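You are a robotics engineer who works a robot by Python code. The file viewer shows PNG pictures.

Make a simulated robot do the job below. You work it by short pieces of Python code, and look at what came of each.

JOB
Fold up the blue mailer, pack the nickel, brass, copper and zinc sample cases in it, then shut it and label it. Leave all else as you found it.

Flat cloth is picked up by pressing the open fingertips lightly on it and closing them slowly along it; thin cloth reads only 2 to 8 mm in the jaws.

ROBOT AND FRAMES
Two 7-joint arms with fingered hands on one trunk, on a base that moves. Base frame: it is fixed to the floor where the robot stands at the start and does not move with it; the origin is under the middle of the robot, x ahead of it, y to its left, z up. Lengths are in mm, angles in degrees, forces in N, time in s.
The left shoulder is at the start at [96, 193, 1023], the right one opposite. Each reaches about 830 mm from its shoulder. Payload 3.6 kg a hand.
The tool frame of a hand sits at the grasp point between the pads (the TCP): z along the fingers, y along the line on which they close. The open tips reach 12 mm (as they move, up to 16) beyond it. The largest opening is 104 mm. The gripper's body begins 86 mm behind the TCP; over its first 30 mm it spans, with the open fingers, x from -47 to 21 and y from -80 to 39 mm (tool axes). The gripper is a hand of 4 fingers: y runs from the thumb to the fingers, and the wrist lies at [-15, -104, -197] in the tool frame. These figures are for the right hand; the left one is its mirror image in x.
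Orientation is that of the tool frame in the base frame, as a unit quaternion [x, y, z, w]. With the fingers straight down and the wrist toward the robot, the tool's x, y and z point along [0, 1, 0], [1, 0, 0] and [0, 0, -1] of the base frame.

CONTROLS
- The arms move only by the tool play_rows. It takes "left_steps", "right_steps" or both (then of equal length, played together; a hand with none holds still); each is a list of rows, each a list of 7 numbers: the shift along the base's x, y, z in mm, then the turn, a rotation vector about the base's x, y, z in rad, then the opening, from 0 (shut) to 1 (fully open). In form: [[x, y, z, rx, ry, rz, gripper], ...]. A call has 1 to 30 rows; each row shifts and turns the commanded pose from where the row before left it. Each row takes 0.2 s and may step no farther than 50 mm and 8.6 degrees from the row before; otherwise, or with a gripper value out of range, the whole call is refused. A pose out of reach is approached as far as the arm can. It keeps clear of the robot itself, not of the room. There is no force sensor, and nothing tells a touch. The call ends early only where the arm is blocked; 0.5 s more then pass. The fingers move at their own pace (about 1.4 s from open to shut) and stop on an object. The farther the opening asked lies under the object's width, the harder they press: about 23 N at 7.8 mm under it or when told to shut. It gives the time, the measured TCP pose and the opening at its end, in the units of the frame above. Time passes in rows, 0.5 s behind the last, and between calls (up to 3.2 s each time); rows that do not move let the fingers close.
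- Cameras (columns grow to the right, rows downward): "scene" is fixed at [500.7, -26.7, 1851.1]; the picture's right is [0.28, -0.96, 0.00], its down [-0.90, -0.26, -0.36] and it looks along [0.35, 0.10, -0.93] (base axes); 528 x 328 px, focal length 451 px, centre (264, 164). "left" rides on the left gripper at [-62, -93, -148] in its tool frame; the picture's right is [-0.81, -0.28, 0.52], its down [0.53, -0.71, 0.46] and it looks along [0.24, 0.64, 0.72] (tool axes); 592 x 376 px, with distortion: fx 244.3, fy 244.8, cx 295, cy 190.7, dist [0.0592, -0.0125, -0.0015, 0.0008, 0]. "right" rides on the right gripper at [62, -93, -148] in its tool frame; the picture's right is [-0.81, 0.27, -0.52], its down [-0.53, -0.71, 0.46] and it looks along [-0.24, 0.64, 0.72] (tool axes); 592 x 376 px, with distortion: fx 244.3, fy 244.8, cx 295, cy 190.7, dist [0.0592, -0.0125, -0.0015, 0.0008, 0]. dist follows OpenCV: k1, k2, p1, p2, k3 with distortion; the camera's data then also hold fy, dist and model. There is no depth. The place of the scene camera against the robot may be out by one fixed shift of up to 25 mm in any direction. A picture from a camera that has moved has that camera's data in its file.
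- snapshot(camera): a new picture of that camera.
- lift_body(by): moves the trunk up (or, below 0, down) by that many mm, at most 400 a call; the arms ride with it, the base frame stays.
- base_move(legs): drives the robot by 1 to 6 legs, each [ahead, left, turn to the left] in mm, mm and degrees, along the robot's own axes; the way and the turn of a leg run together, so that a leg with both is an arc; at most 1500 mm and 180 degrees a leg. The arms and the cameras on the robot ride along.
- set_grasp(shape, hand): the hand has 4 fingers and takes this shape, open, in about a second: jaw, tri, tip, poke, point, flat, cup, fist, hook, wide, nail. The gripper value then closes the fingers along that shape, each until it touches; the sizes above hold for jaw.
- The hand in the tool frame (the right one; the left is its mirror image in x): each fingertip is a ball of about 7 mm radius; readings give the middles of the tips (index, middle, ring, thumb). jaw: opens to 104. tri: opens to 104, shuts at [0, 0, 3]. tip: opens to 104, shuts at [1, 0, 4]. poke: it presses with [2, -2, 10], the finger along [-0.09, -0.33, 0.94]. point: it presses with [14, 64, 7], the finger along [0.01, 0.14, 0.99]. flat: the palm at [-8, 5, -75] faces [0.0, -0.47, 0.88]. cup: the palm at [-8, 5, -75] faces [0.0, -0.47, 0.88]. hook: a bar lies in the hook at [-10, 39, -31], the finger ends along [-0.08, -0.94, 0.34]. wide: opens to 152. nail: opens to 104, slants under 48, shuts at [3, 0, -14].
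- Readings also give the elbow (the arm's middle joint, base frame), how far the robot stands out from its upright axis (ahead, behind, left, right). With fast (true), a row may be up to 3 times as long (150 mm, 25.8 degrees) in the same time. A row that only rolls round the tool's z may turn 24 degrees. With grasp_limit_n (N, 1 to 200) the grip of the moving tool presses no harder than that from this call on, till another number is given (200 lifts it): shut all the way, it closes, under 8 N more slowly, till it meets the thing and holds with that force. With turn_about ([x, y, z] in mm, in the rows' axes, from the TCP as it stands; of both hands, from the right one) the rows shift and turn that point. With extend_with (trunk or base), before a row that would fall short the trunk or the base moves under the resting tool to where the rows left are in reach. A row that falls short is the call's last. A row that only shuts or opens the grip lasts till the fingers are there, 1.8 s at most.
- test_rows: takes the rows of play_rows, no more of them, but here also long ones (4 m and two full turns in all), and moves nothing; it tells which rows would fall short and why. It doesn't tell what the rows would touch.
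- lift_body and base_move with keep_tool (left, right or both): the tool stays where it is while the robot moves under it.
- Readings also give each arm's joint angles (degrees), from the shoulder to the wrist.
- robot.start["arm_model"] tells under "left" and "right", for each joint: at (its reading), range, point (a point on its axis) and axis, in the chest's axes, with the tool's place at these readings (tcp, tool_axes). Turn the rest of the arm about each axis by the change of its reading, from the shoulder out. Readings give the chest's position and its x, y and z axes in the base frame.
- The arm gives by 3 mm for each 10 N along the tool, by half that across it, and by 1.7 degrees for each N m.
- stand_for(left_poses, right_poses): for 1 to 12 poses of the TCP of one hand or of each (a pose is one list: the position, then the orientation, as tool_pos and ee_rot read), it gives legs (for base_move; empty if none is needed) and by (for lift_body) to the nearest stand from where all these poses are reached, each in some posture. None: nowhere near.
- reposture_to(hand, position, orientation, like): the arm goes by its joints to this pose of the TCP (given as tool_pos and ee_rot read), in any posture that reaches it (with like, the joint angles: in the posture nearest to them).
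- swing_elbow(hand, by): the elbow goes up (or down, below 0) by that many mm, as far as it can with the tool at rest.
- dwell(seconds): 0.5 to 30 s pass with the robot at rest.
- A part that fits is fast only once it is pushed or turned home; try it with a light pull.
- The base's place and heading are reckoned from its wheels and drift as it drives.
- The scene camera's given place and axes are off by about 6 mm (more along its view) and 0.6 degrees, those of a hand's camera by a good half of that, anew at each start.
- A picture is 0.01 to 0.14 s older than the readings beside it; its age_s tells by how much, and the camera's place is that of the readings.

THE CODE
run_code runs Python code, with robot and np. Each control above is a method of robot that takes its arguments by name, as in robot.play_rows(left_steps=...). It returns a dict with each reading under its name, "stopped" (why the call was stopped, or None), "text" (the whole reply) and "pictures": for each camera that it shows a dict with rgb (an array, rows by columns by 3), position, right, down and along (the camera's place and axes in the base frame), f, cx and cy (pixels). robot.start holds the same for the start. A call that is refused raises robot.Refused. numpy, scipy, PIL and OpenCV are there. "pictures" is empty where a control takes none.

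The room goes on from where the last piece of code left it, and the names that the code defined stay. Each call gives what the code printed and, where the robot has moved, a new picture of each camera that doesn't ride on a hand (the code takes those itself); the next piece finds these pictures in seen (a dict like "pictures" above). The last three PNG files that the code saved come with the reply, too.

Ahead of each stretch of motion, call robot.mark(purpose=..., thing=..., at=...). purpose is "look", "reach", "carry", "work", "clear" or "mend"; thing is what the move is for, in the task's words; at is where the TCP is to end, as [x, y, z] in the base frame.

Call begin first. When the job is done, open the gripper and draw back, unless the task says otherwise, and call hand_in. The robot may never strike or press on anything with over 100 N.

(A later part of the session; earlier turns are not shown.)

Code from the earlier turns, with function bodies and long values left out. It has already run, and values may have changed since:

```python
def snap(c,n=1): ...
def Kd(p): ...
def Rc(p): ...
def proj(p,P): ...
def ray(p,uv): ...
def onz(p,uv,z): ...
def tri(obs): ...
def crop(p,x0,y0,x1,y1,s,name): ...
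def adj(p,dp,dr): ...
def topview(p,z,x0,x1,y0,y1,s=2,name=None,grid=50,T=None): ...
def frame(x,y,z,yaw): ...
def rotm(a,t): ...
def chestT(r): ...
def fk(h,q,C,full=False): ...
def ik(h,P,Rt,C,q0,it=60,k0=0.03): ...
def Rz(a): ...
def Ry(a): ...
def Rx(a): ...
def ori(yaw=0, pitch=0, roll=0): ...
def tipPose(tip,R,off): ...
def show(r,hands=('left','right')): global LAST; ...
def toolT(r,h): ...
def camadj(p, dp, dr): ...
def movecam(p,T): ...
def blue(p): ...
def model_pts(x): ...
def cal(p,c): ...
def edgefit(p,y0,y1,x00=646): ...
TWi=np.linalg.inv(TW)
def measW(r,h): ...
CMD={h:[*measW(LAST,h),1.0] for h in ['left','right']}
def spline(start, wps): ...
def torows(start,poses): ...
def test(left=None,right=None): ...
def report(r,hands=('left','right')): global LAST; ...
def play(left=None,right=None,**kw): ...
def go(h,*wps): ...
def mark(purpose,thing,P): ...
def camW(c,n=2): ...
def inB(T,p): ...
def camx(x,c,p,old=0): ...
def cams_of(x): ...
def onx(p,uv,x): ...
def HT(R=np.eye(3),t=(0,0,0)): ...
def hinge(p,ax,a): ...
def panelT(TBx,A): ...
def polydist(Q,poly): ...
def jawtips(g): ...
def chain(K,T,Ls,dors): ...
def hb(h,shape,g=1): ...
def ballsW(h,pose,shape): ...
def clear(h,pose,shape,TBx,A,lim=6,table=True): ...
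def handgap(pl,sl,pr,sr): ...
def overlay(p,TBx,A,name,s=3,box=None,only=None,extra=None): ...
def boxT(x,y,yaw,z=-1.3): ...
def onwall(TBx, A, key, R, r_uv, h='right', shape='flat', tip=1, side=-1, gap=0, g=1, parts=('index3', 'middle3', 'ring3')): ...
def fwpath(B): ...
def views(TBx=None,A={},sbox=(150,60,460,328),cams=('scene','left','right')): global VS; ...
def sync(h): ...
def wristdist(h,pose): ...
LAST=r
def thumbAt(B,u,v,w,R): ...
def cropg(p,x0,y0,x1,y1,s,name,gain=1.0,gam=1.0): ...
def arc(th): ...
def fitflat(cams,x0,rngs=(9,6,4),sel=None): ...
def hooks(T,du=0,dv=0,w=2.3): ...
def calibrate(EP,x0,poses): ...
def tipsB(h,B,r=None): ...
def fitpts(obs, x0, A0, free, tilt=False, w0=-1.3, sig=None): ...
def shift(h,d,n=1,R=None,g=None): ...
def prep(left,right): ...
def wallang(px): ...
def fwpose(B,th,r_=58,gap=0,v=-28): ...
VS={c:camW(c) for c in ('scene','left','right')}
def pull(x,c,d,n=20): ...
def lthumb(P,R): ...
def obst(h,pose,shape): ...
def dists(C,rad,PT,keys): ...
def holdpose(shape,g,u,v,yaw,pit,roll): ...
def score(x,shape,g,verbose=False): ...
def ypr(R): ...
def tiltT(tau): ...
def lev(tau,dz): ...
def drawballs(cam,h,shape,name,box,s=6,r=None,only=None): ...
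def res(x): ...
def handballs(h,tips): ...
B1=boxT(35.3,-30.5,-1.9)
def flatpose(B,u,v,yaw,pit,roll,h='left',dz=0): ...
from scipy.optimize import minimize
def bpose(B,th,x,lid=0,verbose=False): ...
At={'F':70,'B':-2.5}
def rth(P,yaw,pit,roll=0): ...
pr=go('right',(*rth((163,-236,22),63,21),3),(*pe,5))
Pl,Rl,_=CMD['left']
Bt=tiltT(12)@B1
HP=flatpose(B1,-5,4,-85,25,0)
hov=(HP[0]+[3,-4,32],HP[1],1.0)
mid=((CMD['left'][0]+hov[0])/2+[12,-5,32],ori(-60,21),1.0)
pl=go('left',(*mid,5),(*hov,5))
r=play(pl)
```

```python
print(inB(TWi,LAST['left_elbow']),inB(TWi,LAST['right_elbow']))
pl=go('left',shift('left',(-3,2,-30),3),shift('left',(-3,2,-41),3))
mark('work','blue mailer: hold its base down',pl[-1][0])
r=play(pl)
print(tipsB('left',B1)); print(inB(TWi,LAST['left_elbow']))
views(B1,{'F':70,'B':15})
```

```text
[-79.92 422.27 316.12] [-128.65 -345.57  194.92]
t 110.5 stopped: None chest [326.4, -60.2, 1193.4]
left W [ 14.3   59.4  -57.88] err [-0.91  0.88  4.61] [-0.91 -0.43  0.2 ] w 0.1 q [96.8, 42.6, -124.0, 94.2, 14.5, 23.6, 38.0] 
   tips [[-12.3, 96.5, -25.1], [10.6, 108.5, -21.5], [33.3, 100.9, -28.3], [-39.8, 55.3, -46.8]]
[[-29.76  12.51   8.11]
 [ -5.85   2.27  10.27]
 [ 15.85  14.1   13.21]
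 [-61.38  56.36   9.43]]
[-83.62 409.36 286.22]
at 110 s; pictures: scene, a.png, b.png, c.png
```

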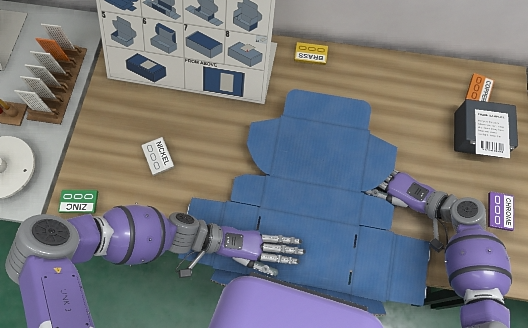

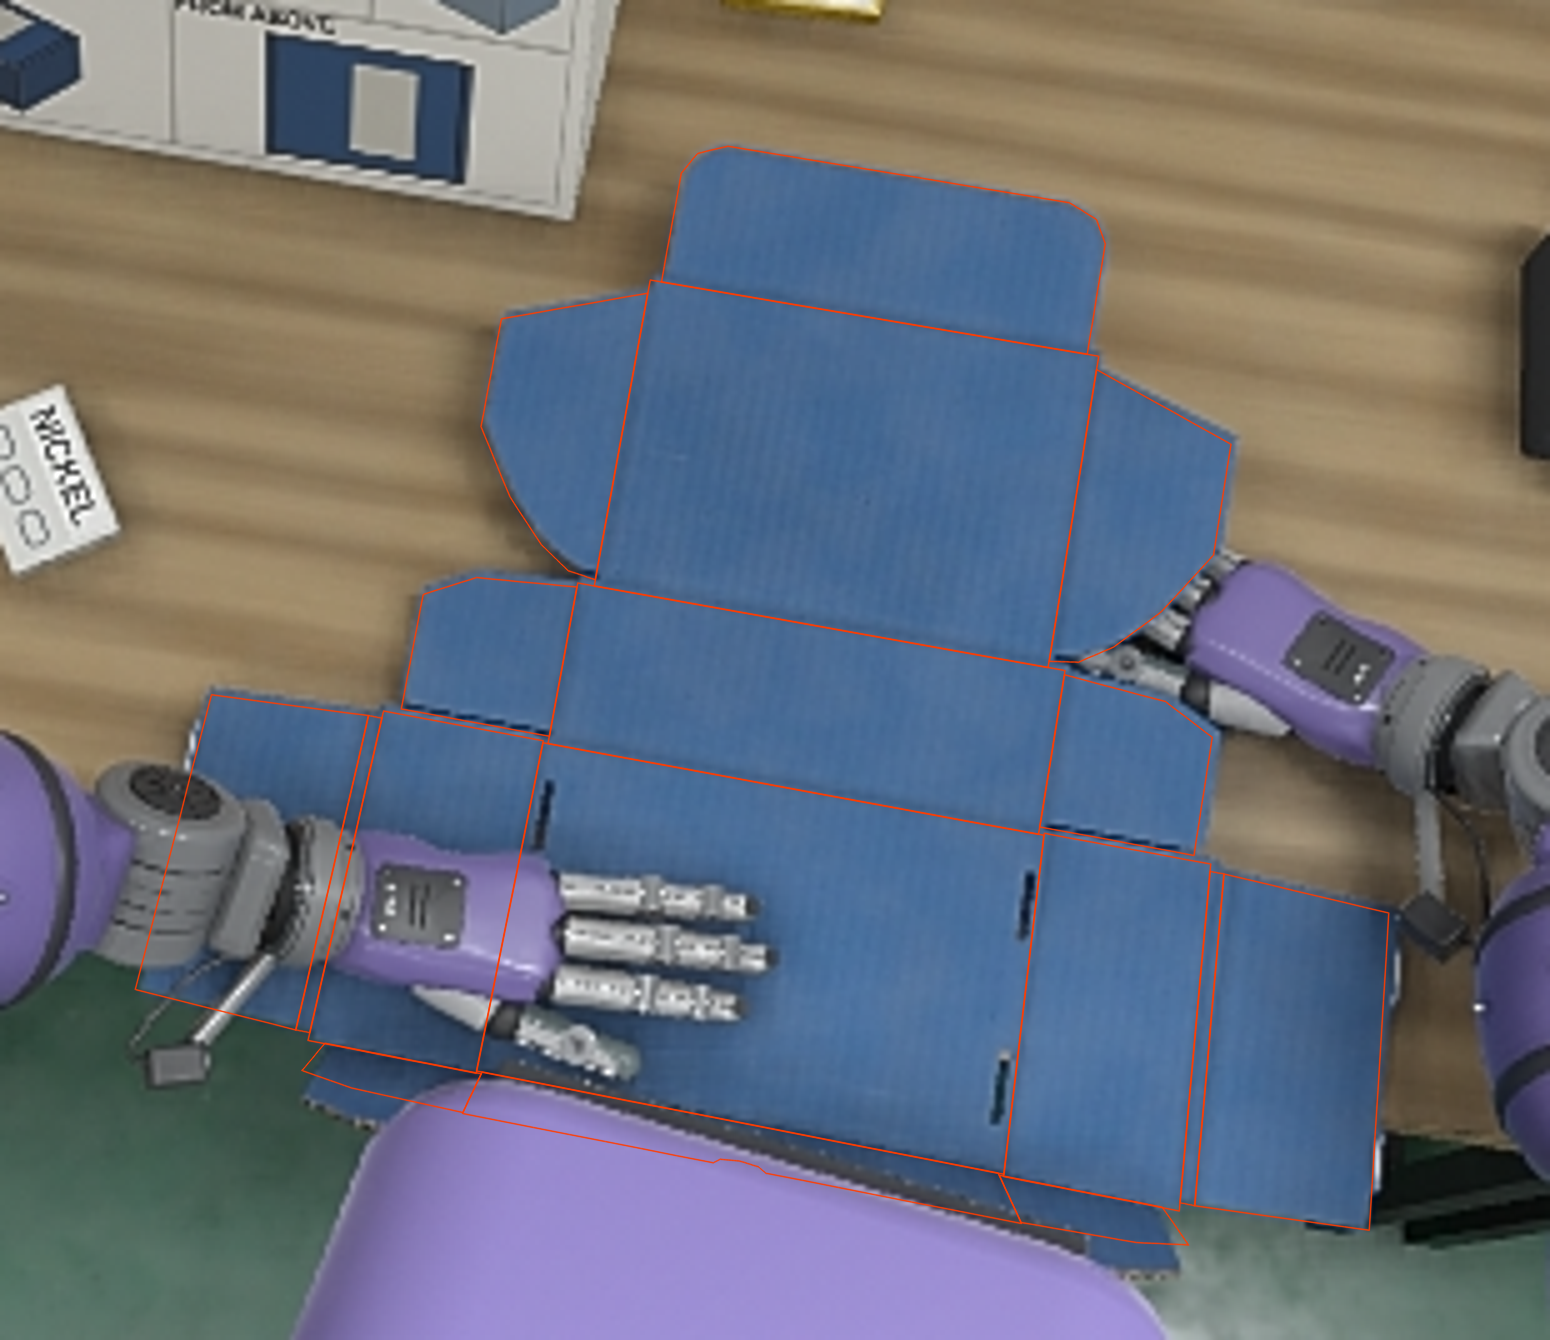

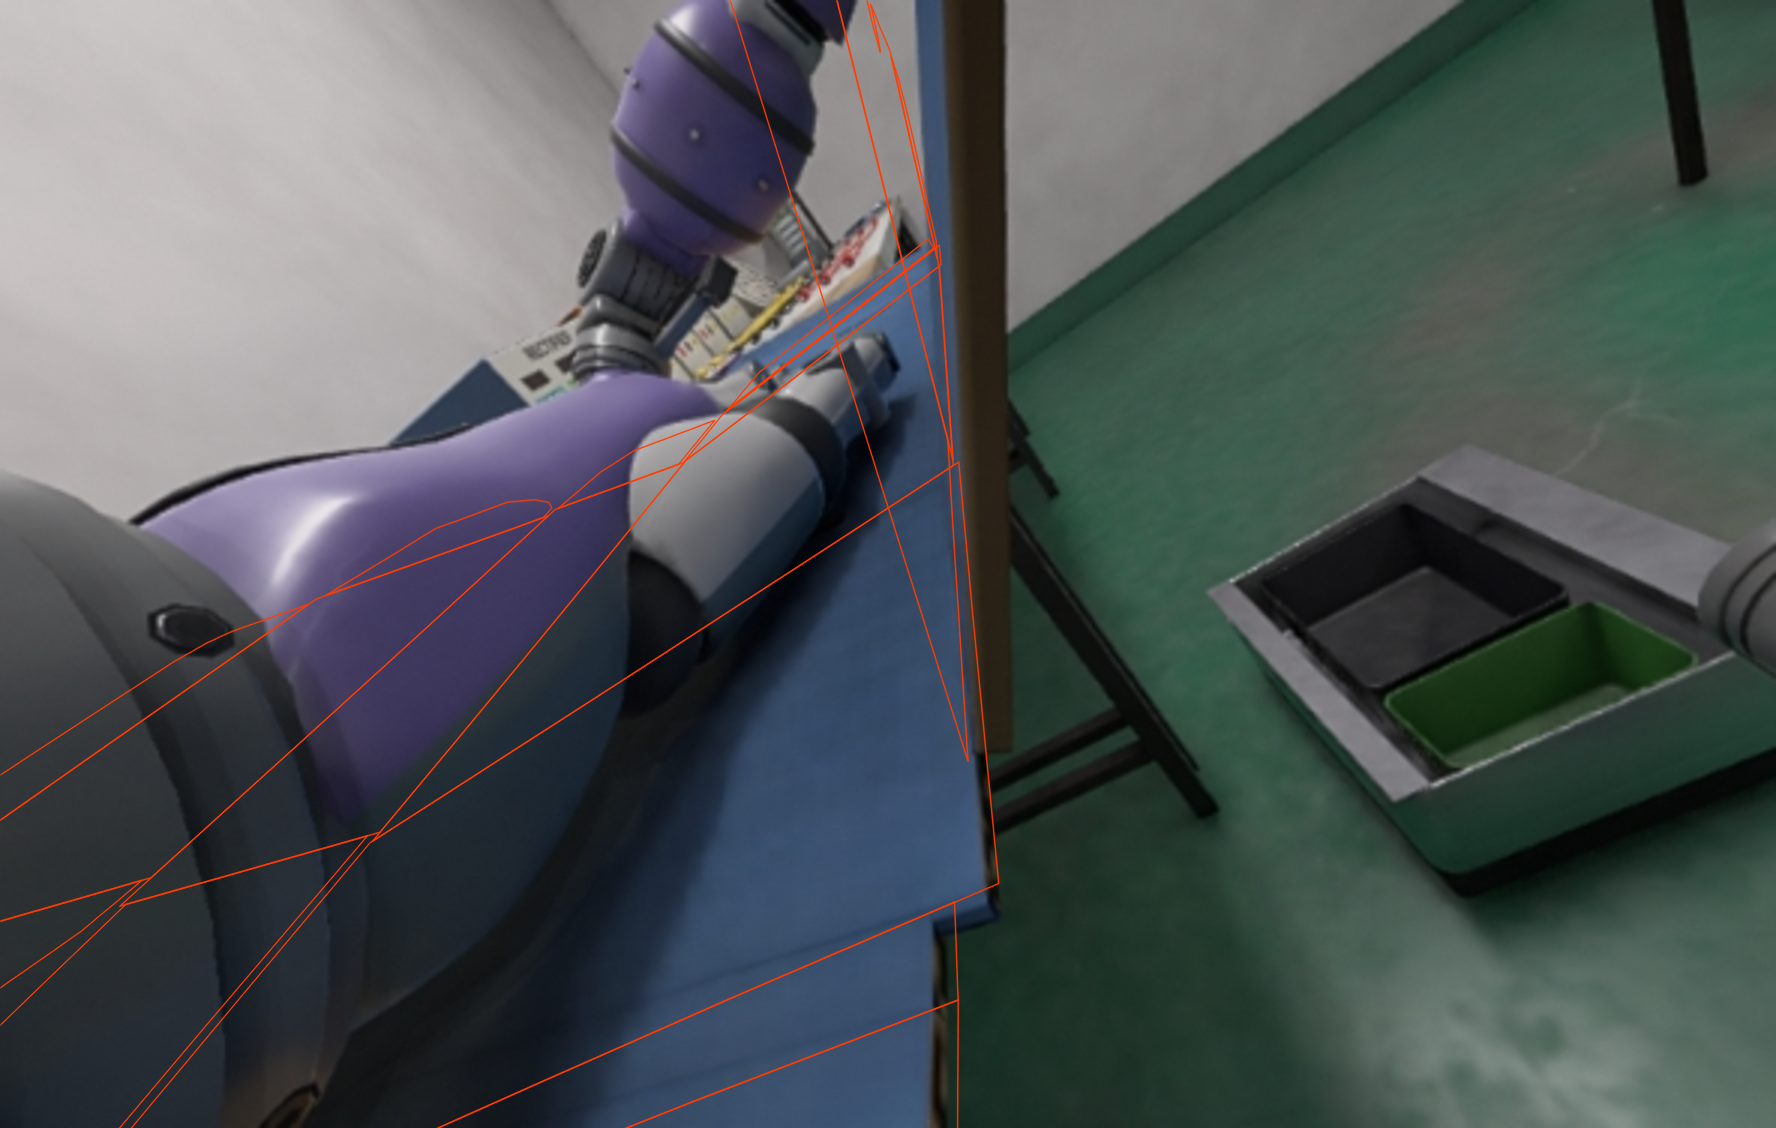

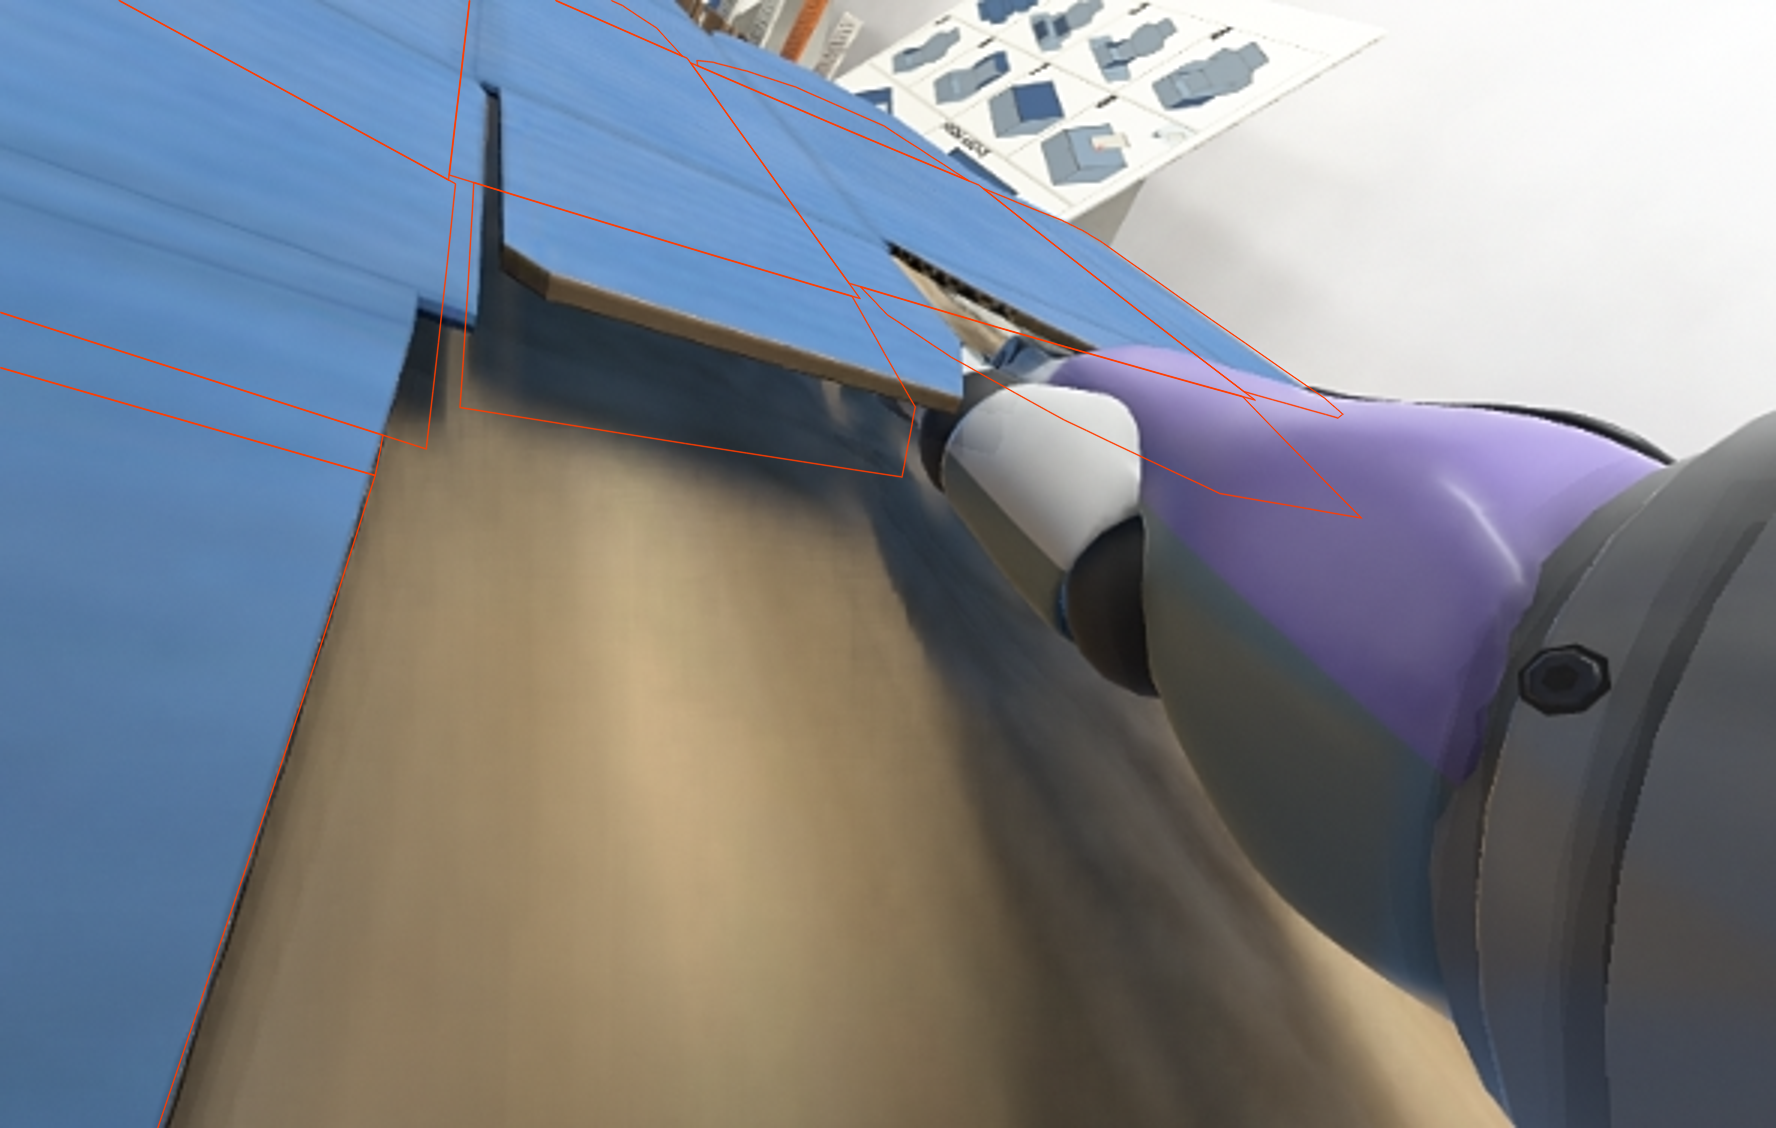

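```python
sched=[(30,118,-125,(66,25,0)),(45,112,-120,(75,25,0)),(60,104,-100,(88,20,0)),(75,100,-70,(99,15,0)),(90,98,-40,(103,11,0)),(105,96,-18,(103,9,0)),(120,95,-5,(100,8,0)),(130,95,0,(98,8,0)),(138,95,0,(97,8,0))]
SOL={}
for th,r_,v,o0 in sched:
    def cost(x):
        p,i=bpose(B1,th,x)
        return ((i['r']-r_)/5)**2+((i['v']-v)/15)**2+(((x[:3]-o0)/[8,8,10])**2).sum()+max(0,8-i['low'])**2+max(0,4-i['body'])**2*0.3+max(0,i['wd']-584)**2*0.2+max(0,98-x[3])**2*0.05*(th<70)
    s=min((minimize(cost,np.r_[o0,r_-dr,v-dv],method='Nelder-Mead',options=dict(maxfev=500,xatol=0.3,fatol=0.02,initial_simplex=np.r_[o0,r_-dr,v-dv]+np.r_[np.zeros((1,5)),np.eye(5)*8])) for dr,dv in ((0,0),(15,-15))),key=lambda s:s.fun)
    p,i=bpose(B1,th,s.x); SOL[th]=s.x
    print(th,s.x.round(0),p[0].round(0),{k:(round(float(w)) if k!='part' else w) for k,w in i.items()},round(s.fun,1))
print(CMD['right'][0],ypr(CMD['right'][1]))
```

```text
30 [  61.   27.    8.  103. -106.] [ 222. -182.  -38.] {'part': 'index1', 'r': 115, 'v': -158, 'low': 19, 'body': 3, 'wd': 584} 6.5
45 [  70.   29.    0.  109. -118.] [ 225. -192.   -2.] {'part': 'th2', 'r': 109, 'v': -152, 'low': 55, 'body': 4, 'wd': 583} 5.7
60 [ 89.  22.  -5. 104. -96.] [ 216. -167.   24.] {'part': 'th3', 'r': 104, 'v': -96, 'low': 75, 'body': 2, 'wd': 585} 1.2
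75 [ 99.  15.   0. 100. -70.] [ 192. -139.   34.] {'part': 'th3', 'r': 100, 'v': -70, 'low': 74, 'body': 15, 'wd': 580} 0.0
90 [103.  11.   0.  98. -40.] [ 171. -109.   40.] {'part': 'th3', 'r': 98, 'v': -40, 'low': 74, 'body': 23, 'wd': 554} 0.0
105 [103.   9.   0.  96. -18.] [147. -88.  39.] {'part': 'th3', 'r': 96, 'v': -18, 'low': 69, 'body': 27, 'wd': 526} 0.0
120 [100.   8.   0.  95.  -5.] [122. -77.  32.] {'part': 'th3', 'r': 95, 'v': -5, 'low': 57, 'body': 28, 'wd': 496} 0.0
130 [98.  8.  0. 95.  0.] [106. -74.  24.] {'part': 'th3', 'r': 95, 'v': 0, 'low': 49, 'body': 27, 'wd': 480} 0.0
138 [97.  8.  0. 95.  0.] [ 95. -74.  16.] {'part': 'th3', 'r': 95, 'v': 0, 'low': 41, 'body': 27, 'wd': 471} 0.0
[ 217.05 -207.01  -49.49] [60. 23.  0.]
at 110 s; pictures: none, as the robot has not moved
```

```python
Pl,Rl,_=CMD['left']; heel=np.array([-8,-16,-90.]); Rn=ori(-86.9,20.5,-6)
print(ypr(Rl))
hp2=(Pl+Rl@heel-Rn@heel,Rn,1.0); print(hp2[0])
pl=go('left',(*hp2,3))
SOL[30][2]=3; SOL[60][2]=-2
wp=[(*bpose(B1,th,SOL[th])[0],n) for th,n in ((30,4),(45,3),(60,3),(75,3))]
pr=[tuple(CMD['right'])]+go('right',*wp)
for p in pr: print(p[0].round(0),wristdist('right',p),obst('right',p,'flat'))
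ps,rows,n=prep(pl,pr); tr=robot.test_rows(left_steps=rows['left'],right_steps=rows['right'])['text']; print(tr[:300])
if 'every row' in tr:
    mark('work','blue mailer: fold the back wall up',pr[-1][0])
    r=play(pl,pr)
    print(tipsB('left',B1))
    views(B1,{'F':70,'B':75})
```

```text
[-86.9  25.    0. ]
[  6.63  64.1  -66.78]
[ 217. -207.  -49.] 570 {}
[ 220. -202.  -49.] 573 {}
[ 224. -194.  -46.] 577 {}
[ 227. -188.  -42.] 580 {}
[ 229. -185.  -38.] 581 {}
[ 228. -187.  -28.] 580 {}
[ 227. -190.  -14.] 580 {}
[ 225. -192.   -2.] 583 {}
[ 222. -188.    7.] 588 {}
[ 217. -177.   15.] 590 {}
[ 212. -167.   22.] 590 {}
[ 205. -156.   27.] 587 {}
[ 198. -146.   31.] 583 {}
[ 192. -139.   34.] 580 {}
every row is in reach
left fingertips at the last pose, as now bent (base frame): [[660.0, -54.0, 794.0], [684.0, -60.0, 792.0], [705.0, -48.0, 793.0], [624.0, -14.0, 803.0]]
right fingertips at the last pose, as now bent (base frame): [[825.0, -73.0, 881.0], [842.0, -55.0, 881.0], [867.0, -57.0, 88
t 113.8 stopped: None chest [326.1, -60.4, 1193.5]
left W [ 10.94  62.79 -53.98] err [ 4.3  -1.3  12.81] [-3.1  -1.42  0.2 ] w 0.1 q [101.7, 40.5, -129.4, 94.2, 14.9, 24.9, 44.9] 
   tips [[-12.9, 96.1, -24.8], [11.0, 105.5, -19.2], [32.5, 97.8, -24.0], [-39.8, 55.3, -46.8]]
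right W [ 190.23 -141.41   31.52] err [-2.25 -2.56 -2.03] [ 0.45 -0.01 -0.03] w 0.0 q [85.9, 29.7, -56.1, 42.6, -67.7, 86.0, 82.4] 
   tips [[11.7, 96.1, -25.3], [-10.7, 105.5, -19.1], [-32.9, 98.6, -24.4], [42.2, 57.0, -47.5]]
[[-28.52  14.01   9.49]
 [ -3.97   5.22   6.16]
 [ 16.72  16.01   5.68]
 [-58.87  57.78  15.47]]
at 114 s; pictures: scene, a.png, b.png, c.png
```

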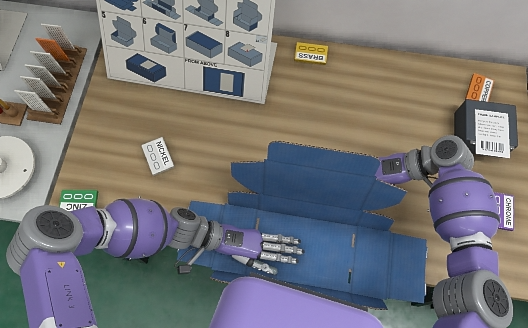

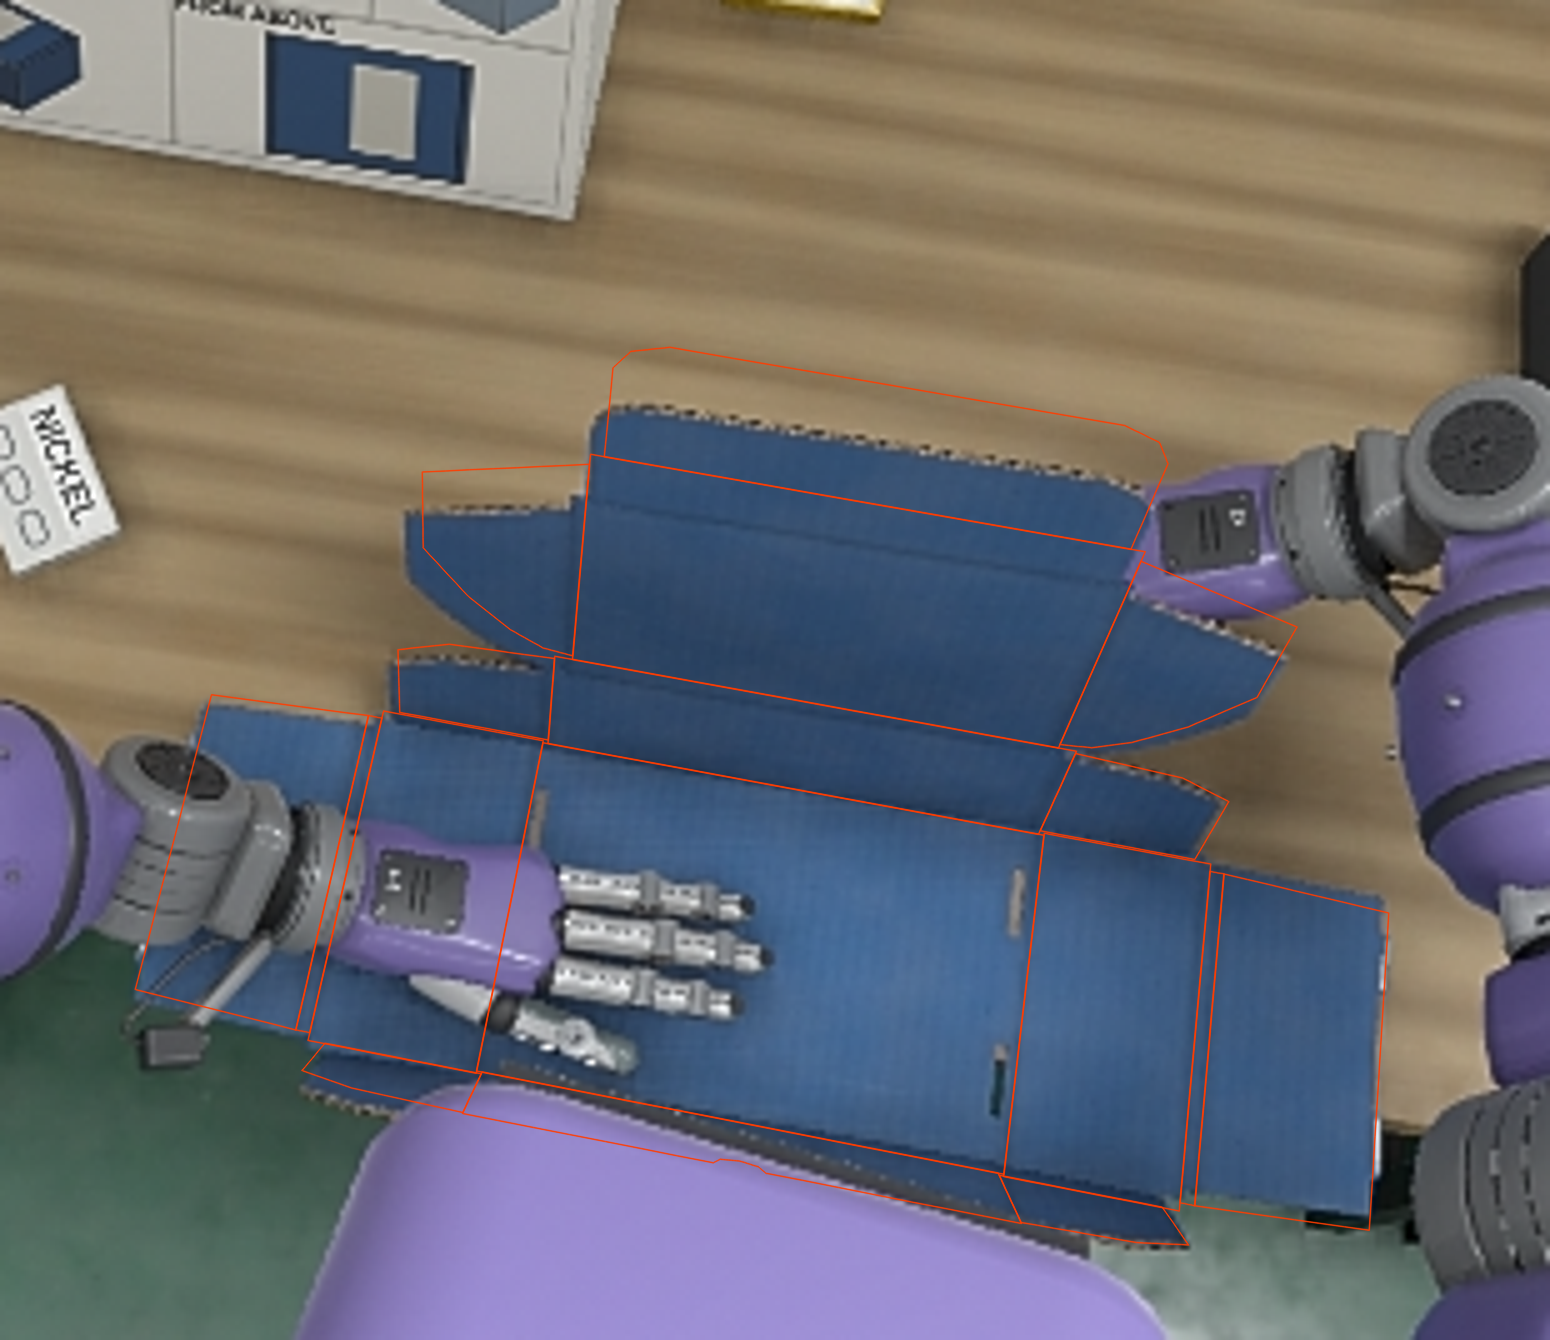

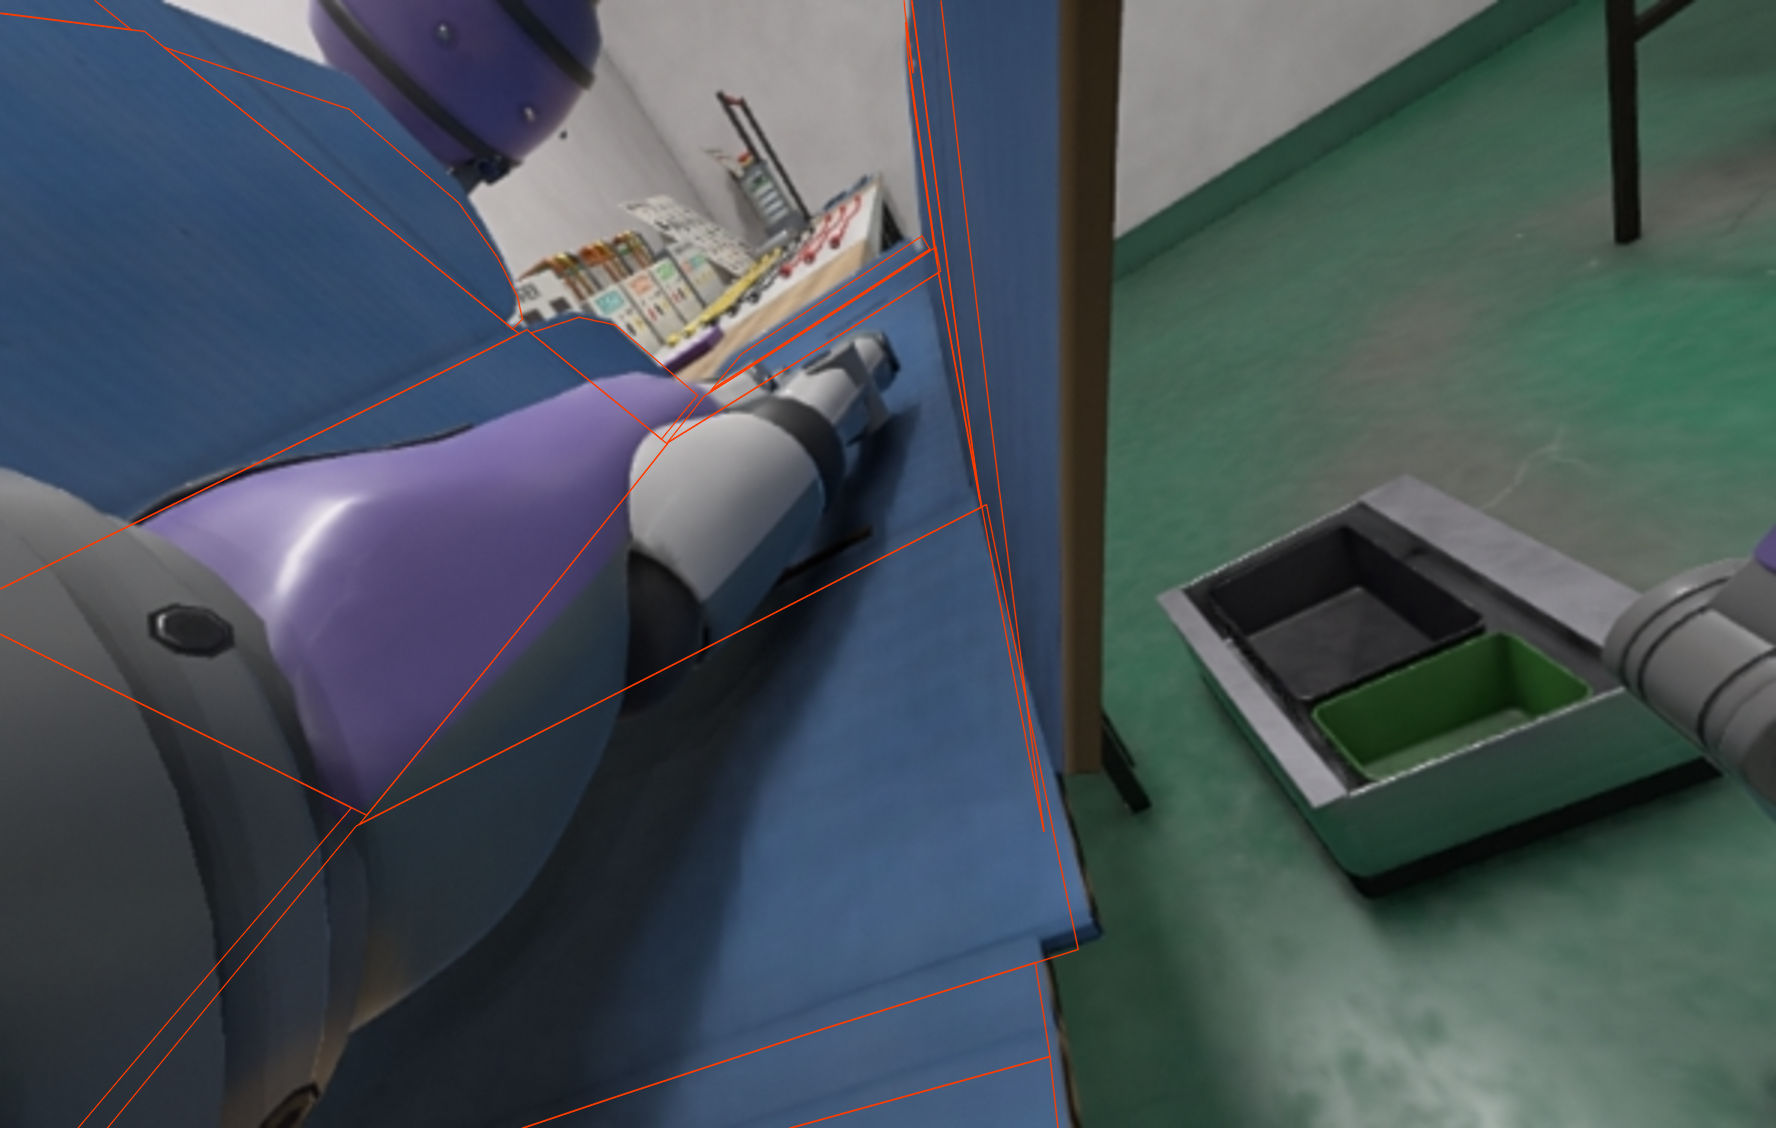

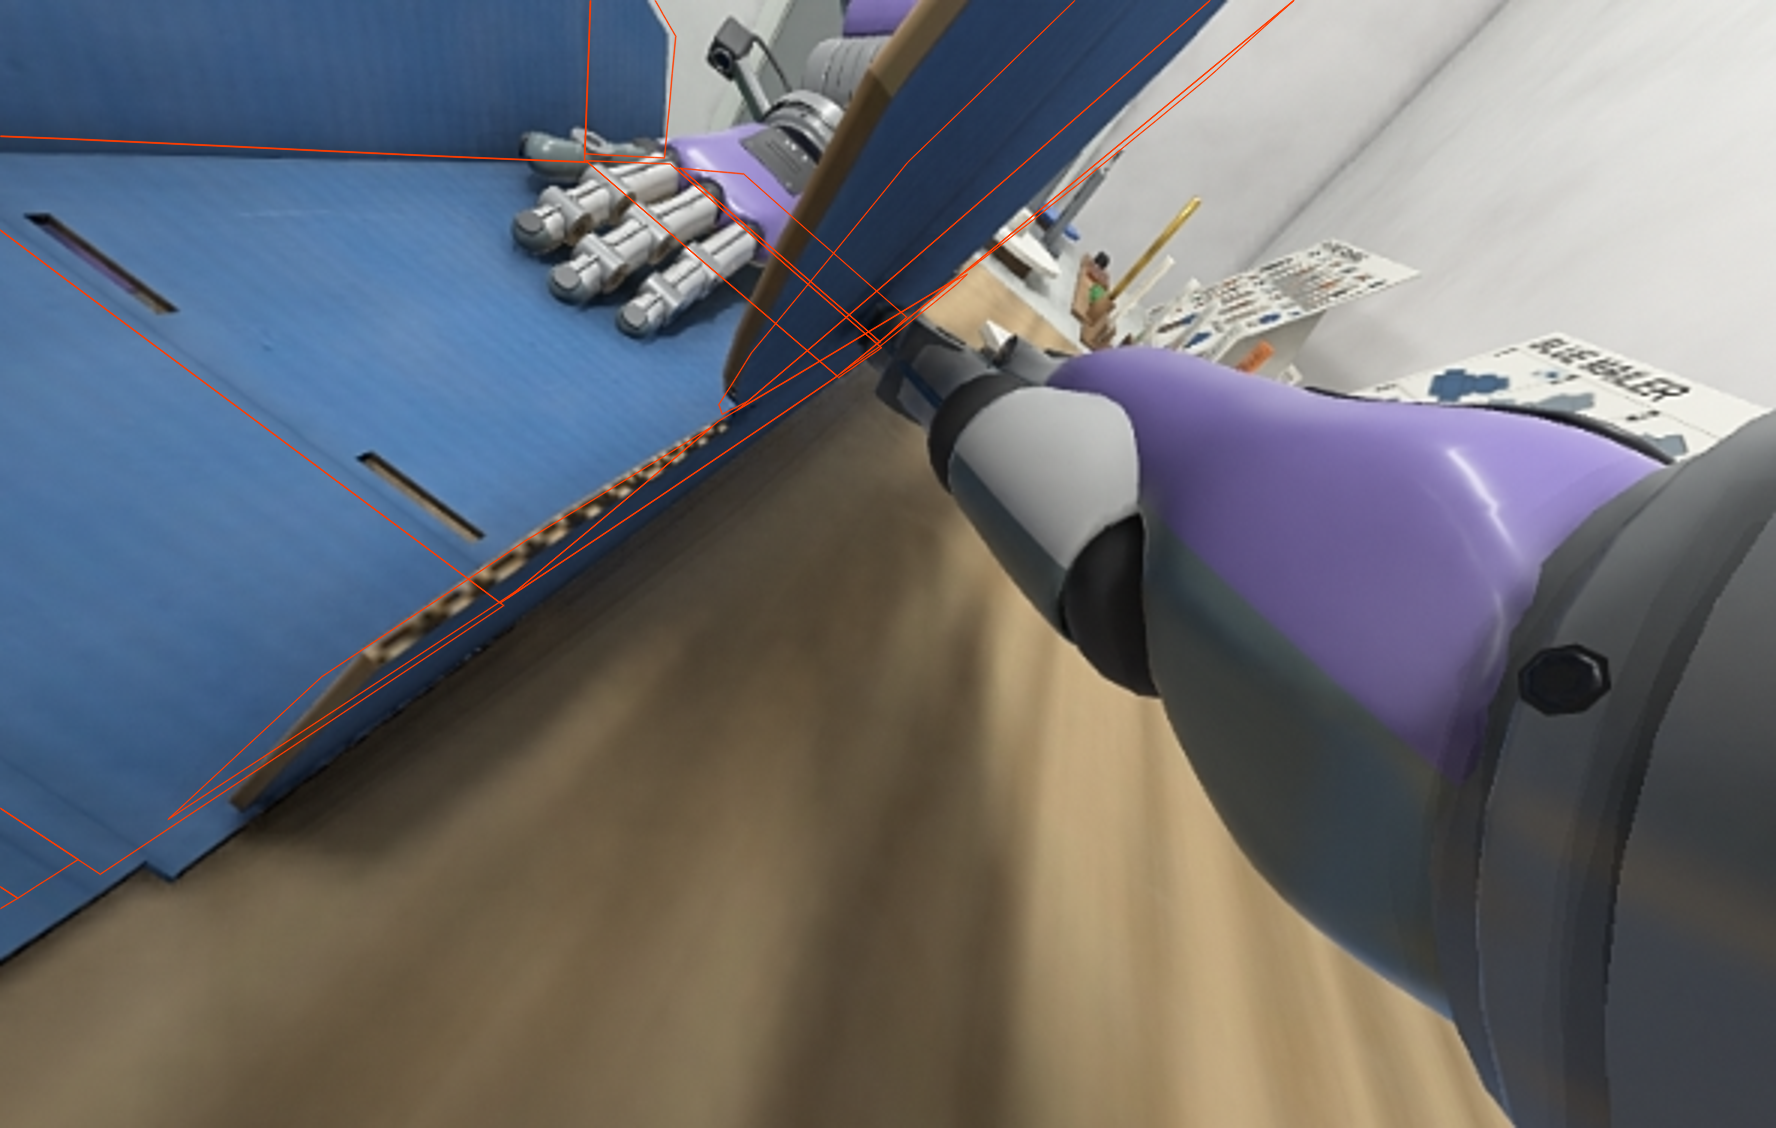

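```python
L_,R_,S_=VS['left'],VS['right'],VS['scene']
sc=lambda a,b:(150+a/5,60+b/5); d3=lambda a,b:(a/3,b/3)
obs=[(R_,'oR',(78.5,-196.5,1.5),d3(175,878)),(R_,'base',(-57,-108.8,1.5),d3(48,212)),(R_,'base',(-25,-108.8,1.5),d3(178,310)),(R_,'base',(25,-108.8,1.5),d3(375,453)),(R_,'base',(57,-108.8,1.5),d3(483,538)),
 (L_,'oL',(-78.5,196.5,1.5),d3(1098,922)),(R_,'eBR',(136.5,-188.3,0),d3(368,657)),(S_,'iR',(71,-279,1.5),sc(1385,898)),(S_,'dL',(274.5,176,0),sc(406,514)),(S_,'lid',(305.5,108.5,0),sc(571,497)),(S_,'eBL',(136.5,188.3,0),sc(390,662)),(S_,'dR',(274.5,-176,0),sc(1288,659))]
xb,A1=fitpts(obs,np.array([35.3,-30.5,-1.9]),{'F':70,'B':75,'lid':3},['B','lid','dR','eBR'])
B1=boxT(*xb)
wp=[]
for th,n in ((90,2),(105,2),(120,2),(130,2),(138,2)):
    p,i=bpose(B1,th,SOL[th]); wp.append((*p,n))
    print(th,p[0].round(0),clear('left',(*measW(LAST,'left'),1.0),'flat',B1,{'F':70,'B':th,'lid':6},lim=16,table=False),handgap((*measW(LAST,'left'),1.0),'flat',p,'flat'))
pr=go('right',*wp); test(None,pr)
```

```text
pose [37.94, -29.05, -0.45] {'B': 79.2, 'lid': 2.0, 'dR': 4.1, 'eBR': 1.3} res [0.5, 0.5, -1.1, -0.8, 0.4, -0.6, -0.2, -0.9, 2.2, -1.3, -0.1, 0.1, -0.9, 1.1, -0.3, -1.5, -1.1, -0.5, -0.5, 0.2, -0.7, -0.3, -0.5, -0.0]
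90 [ 175. -105.   40.] {'base': (-4.1, 'ring3', 'in'), 'F': (11.1, 'th3', 'in'), 'oL': (4.2, 'thball', 'in')} (102.4, 'ring2', 'index3')
105 [150. -85.  39.] {'base': (-4.1, 'ring3', 'in'), 'F': (11.1, 'th3', 'in'), 'oL': (4.2, 'thball', 'in')} (75.7, 'ring2', 'index3')
120 [125. -75.  32.] {'base': (-4.1, 'ring3', 'in'), 'F': (11.1, 'th3', 'in'), 'oL': (4.2, 'thball', 'in')} (52.0, 'ring1', 'index3')
130 [109. -72.  24.] {'base': (-4.1, 'ring3', 'in'), 'F': (11.1, 'th3', 'in'), 'eBL': (9.8, 'palm', 'in'), 'oL': (4.2, 'thball', 'in')} (36.7, 'ring1', 'index3')
138 [ 98. -72.  16.] {'base': (-4.1, 'ring3', 'in'), 'F': (11.1, 'th3', 'in'), 'B': (6.9, 'palm', 'in'), 'lid': (9.6, 'palm', 'in'), 'eBL': (0.7, 'palm', 'in'), 'oL': (4.2, 'thball', 'in'), 'dL': (7.1, 'palm', 'in')} (24.9, 'ring1', 'index3')
every row is in reach
right fingertips at the last pose, as now bent (base frame): [[723.0, -12.0, 855.0], [742.0, 4.0, 852.0], [766.0, 1.0, 855.0], [705.0, -60.0, 872.0]]
at 114 s; pictures: scene
```

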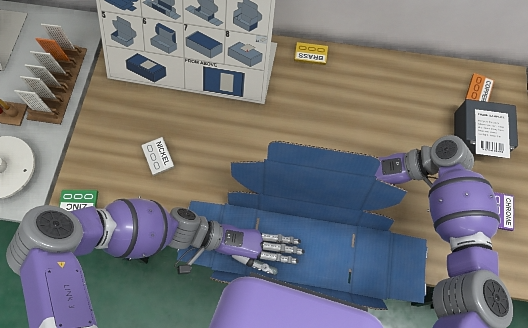

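```python
p,i=bpose(B1,139.5,SOL[138]); wp[-1]=(*p,2)
pr=go('right',*wp)
mark('work','blue mailer: crease the back wall',pr[-1][0])
r=play(None,pr); report(r,('left',))
views(B1,{'F':70,'B':139,'lid':4})
```

```text
t 116.3 stopped: None chest [326.0, -60.5, 1193.5]
right W [ 94.81 -73.44  15.32] err [-1.16 -1.17  1.47] [ 0.55  0.12 -0.1 ] w 0.0 q [74.2, 42.9, -61.0, 88.0, -77.7, 65.4, 110.9] 
   tips [[11.7, 96.1, -25.3], [-10.7, 105.5, -19.1], [-32.9, 98.6, -24.4], [37.9, 58.5, -47.9]]
t 116.3 stopped: None chest [326.0, -60.5, 1193.5]
left W [ 11.05  62.88 -53.98] err [ 4.42 -1.22 12.81] [-2.98 -1.4   0.31] w 0.1 q [101.8, 40.5, -129.4, 94.2, 14.9, 24.9, 44.9] 
   tips [[-12.9, 96.1, -24.8], [10.8, 106.2, -20.1], [32.5, 97.8, -24.0], [-39.8, 55.3, -46.8]]
at 116 s; pictures: scene, a.png, b.png, c.png
```

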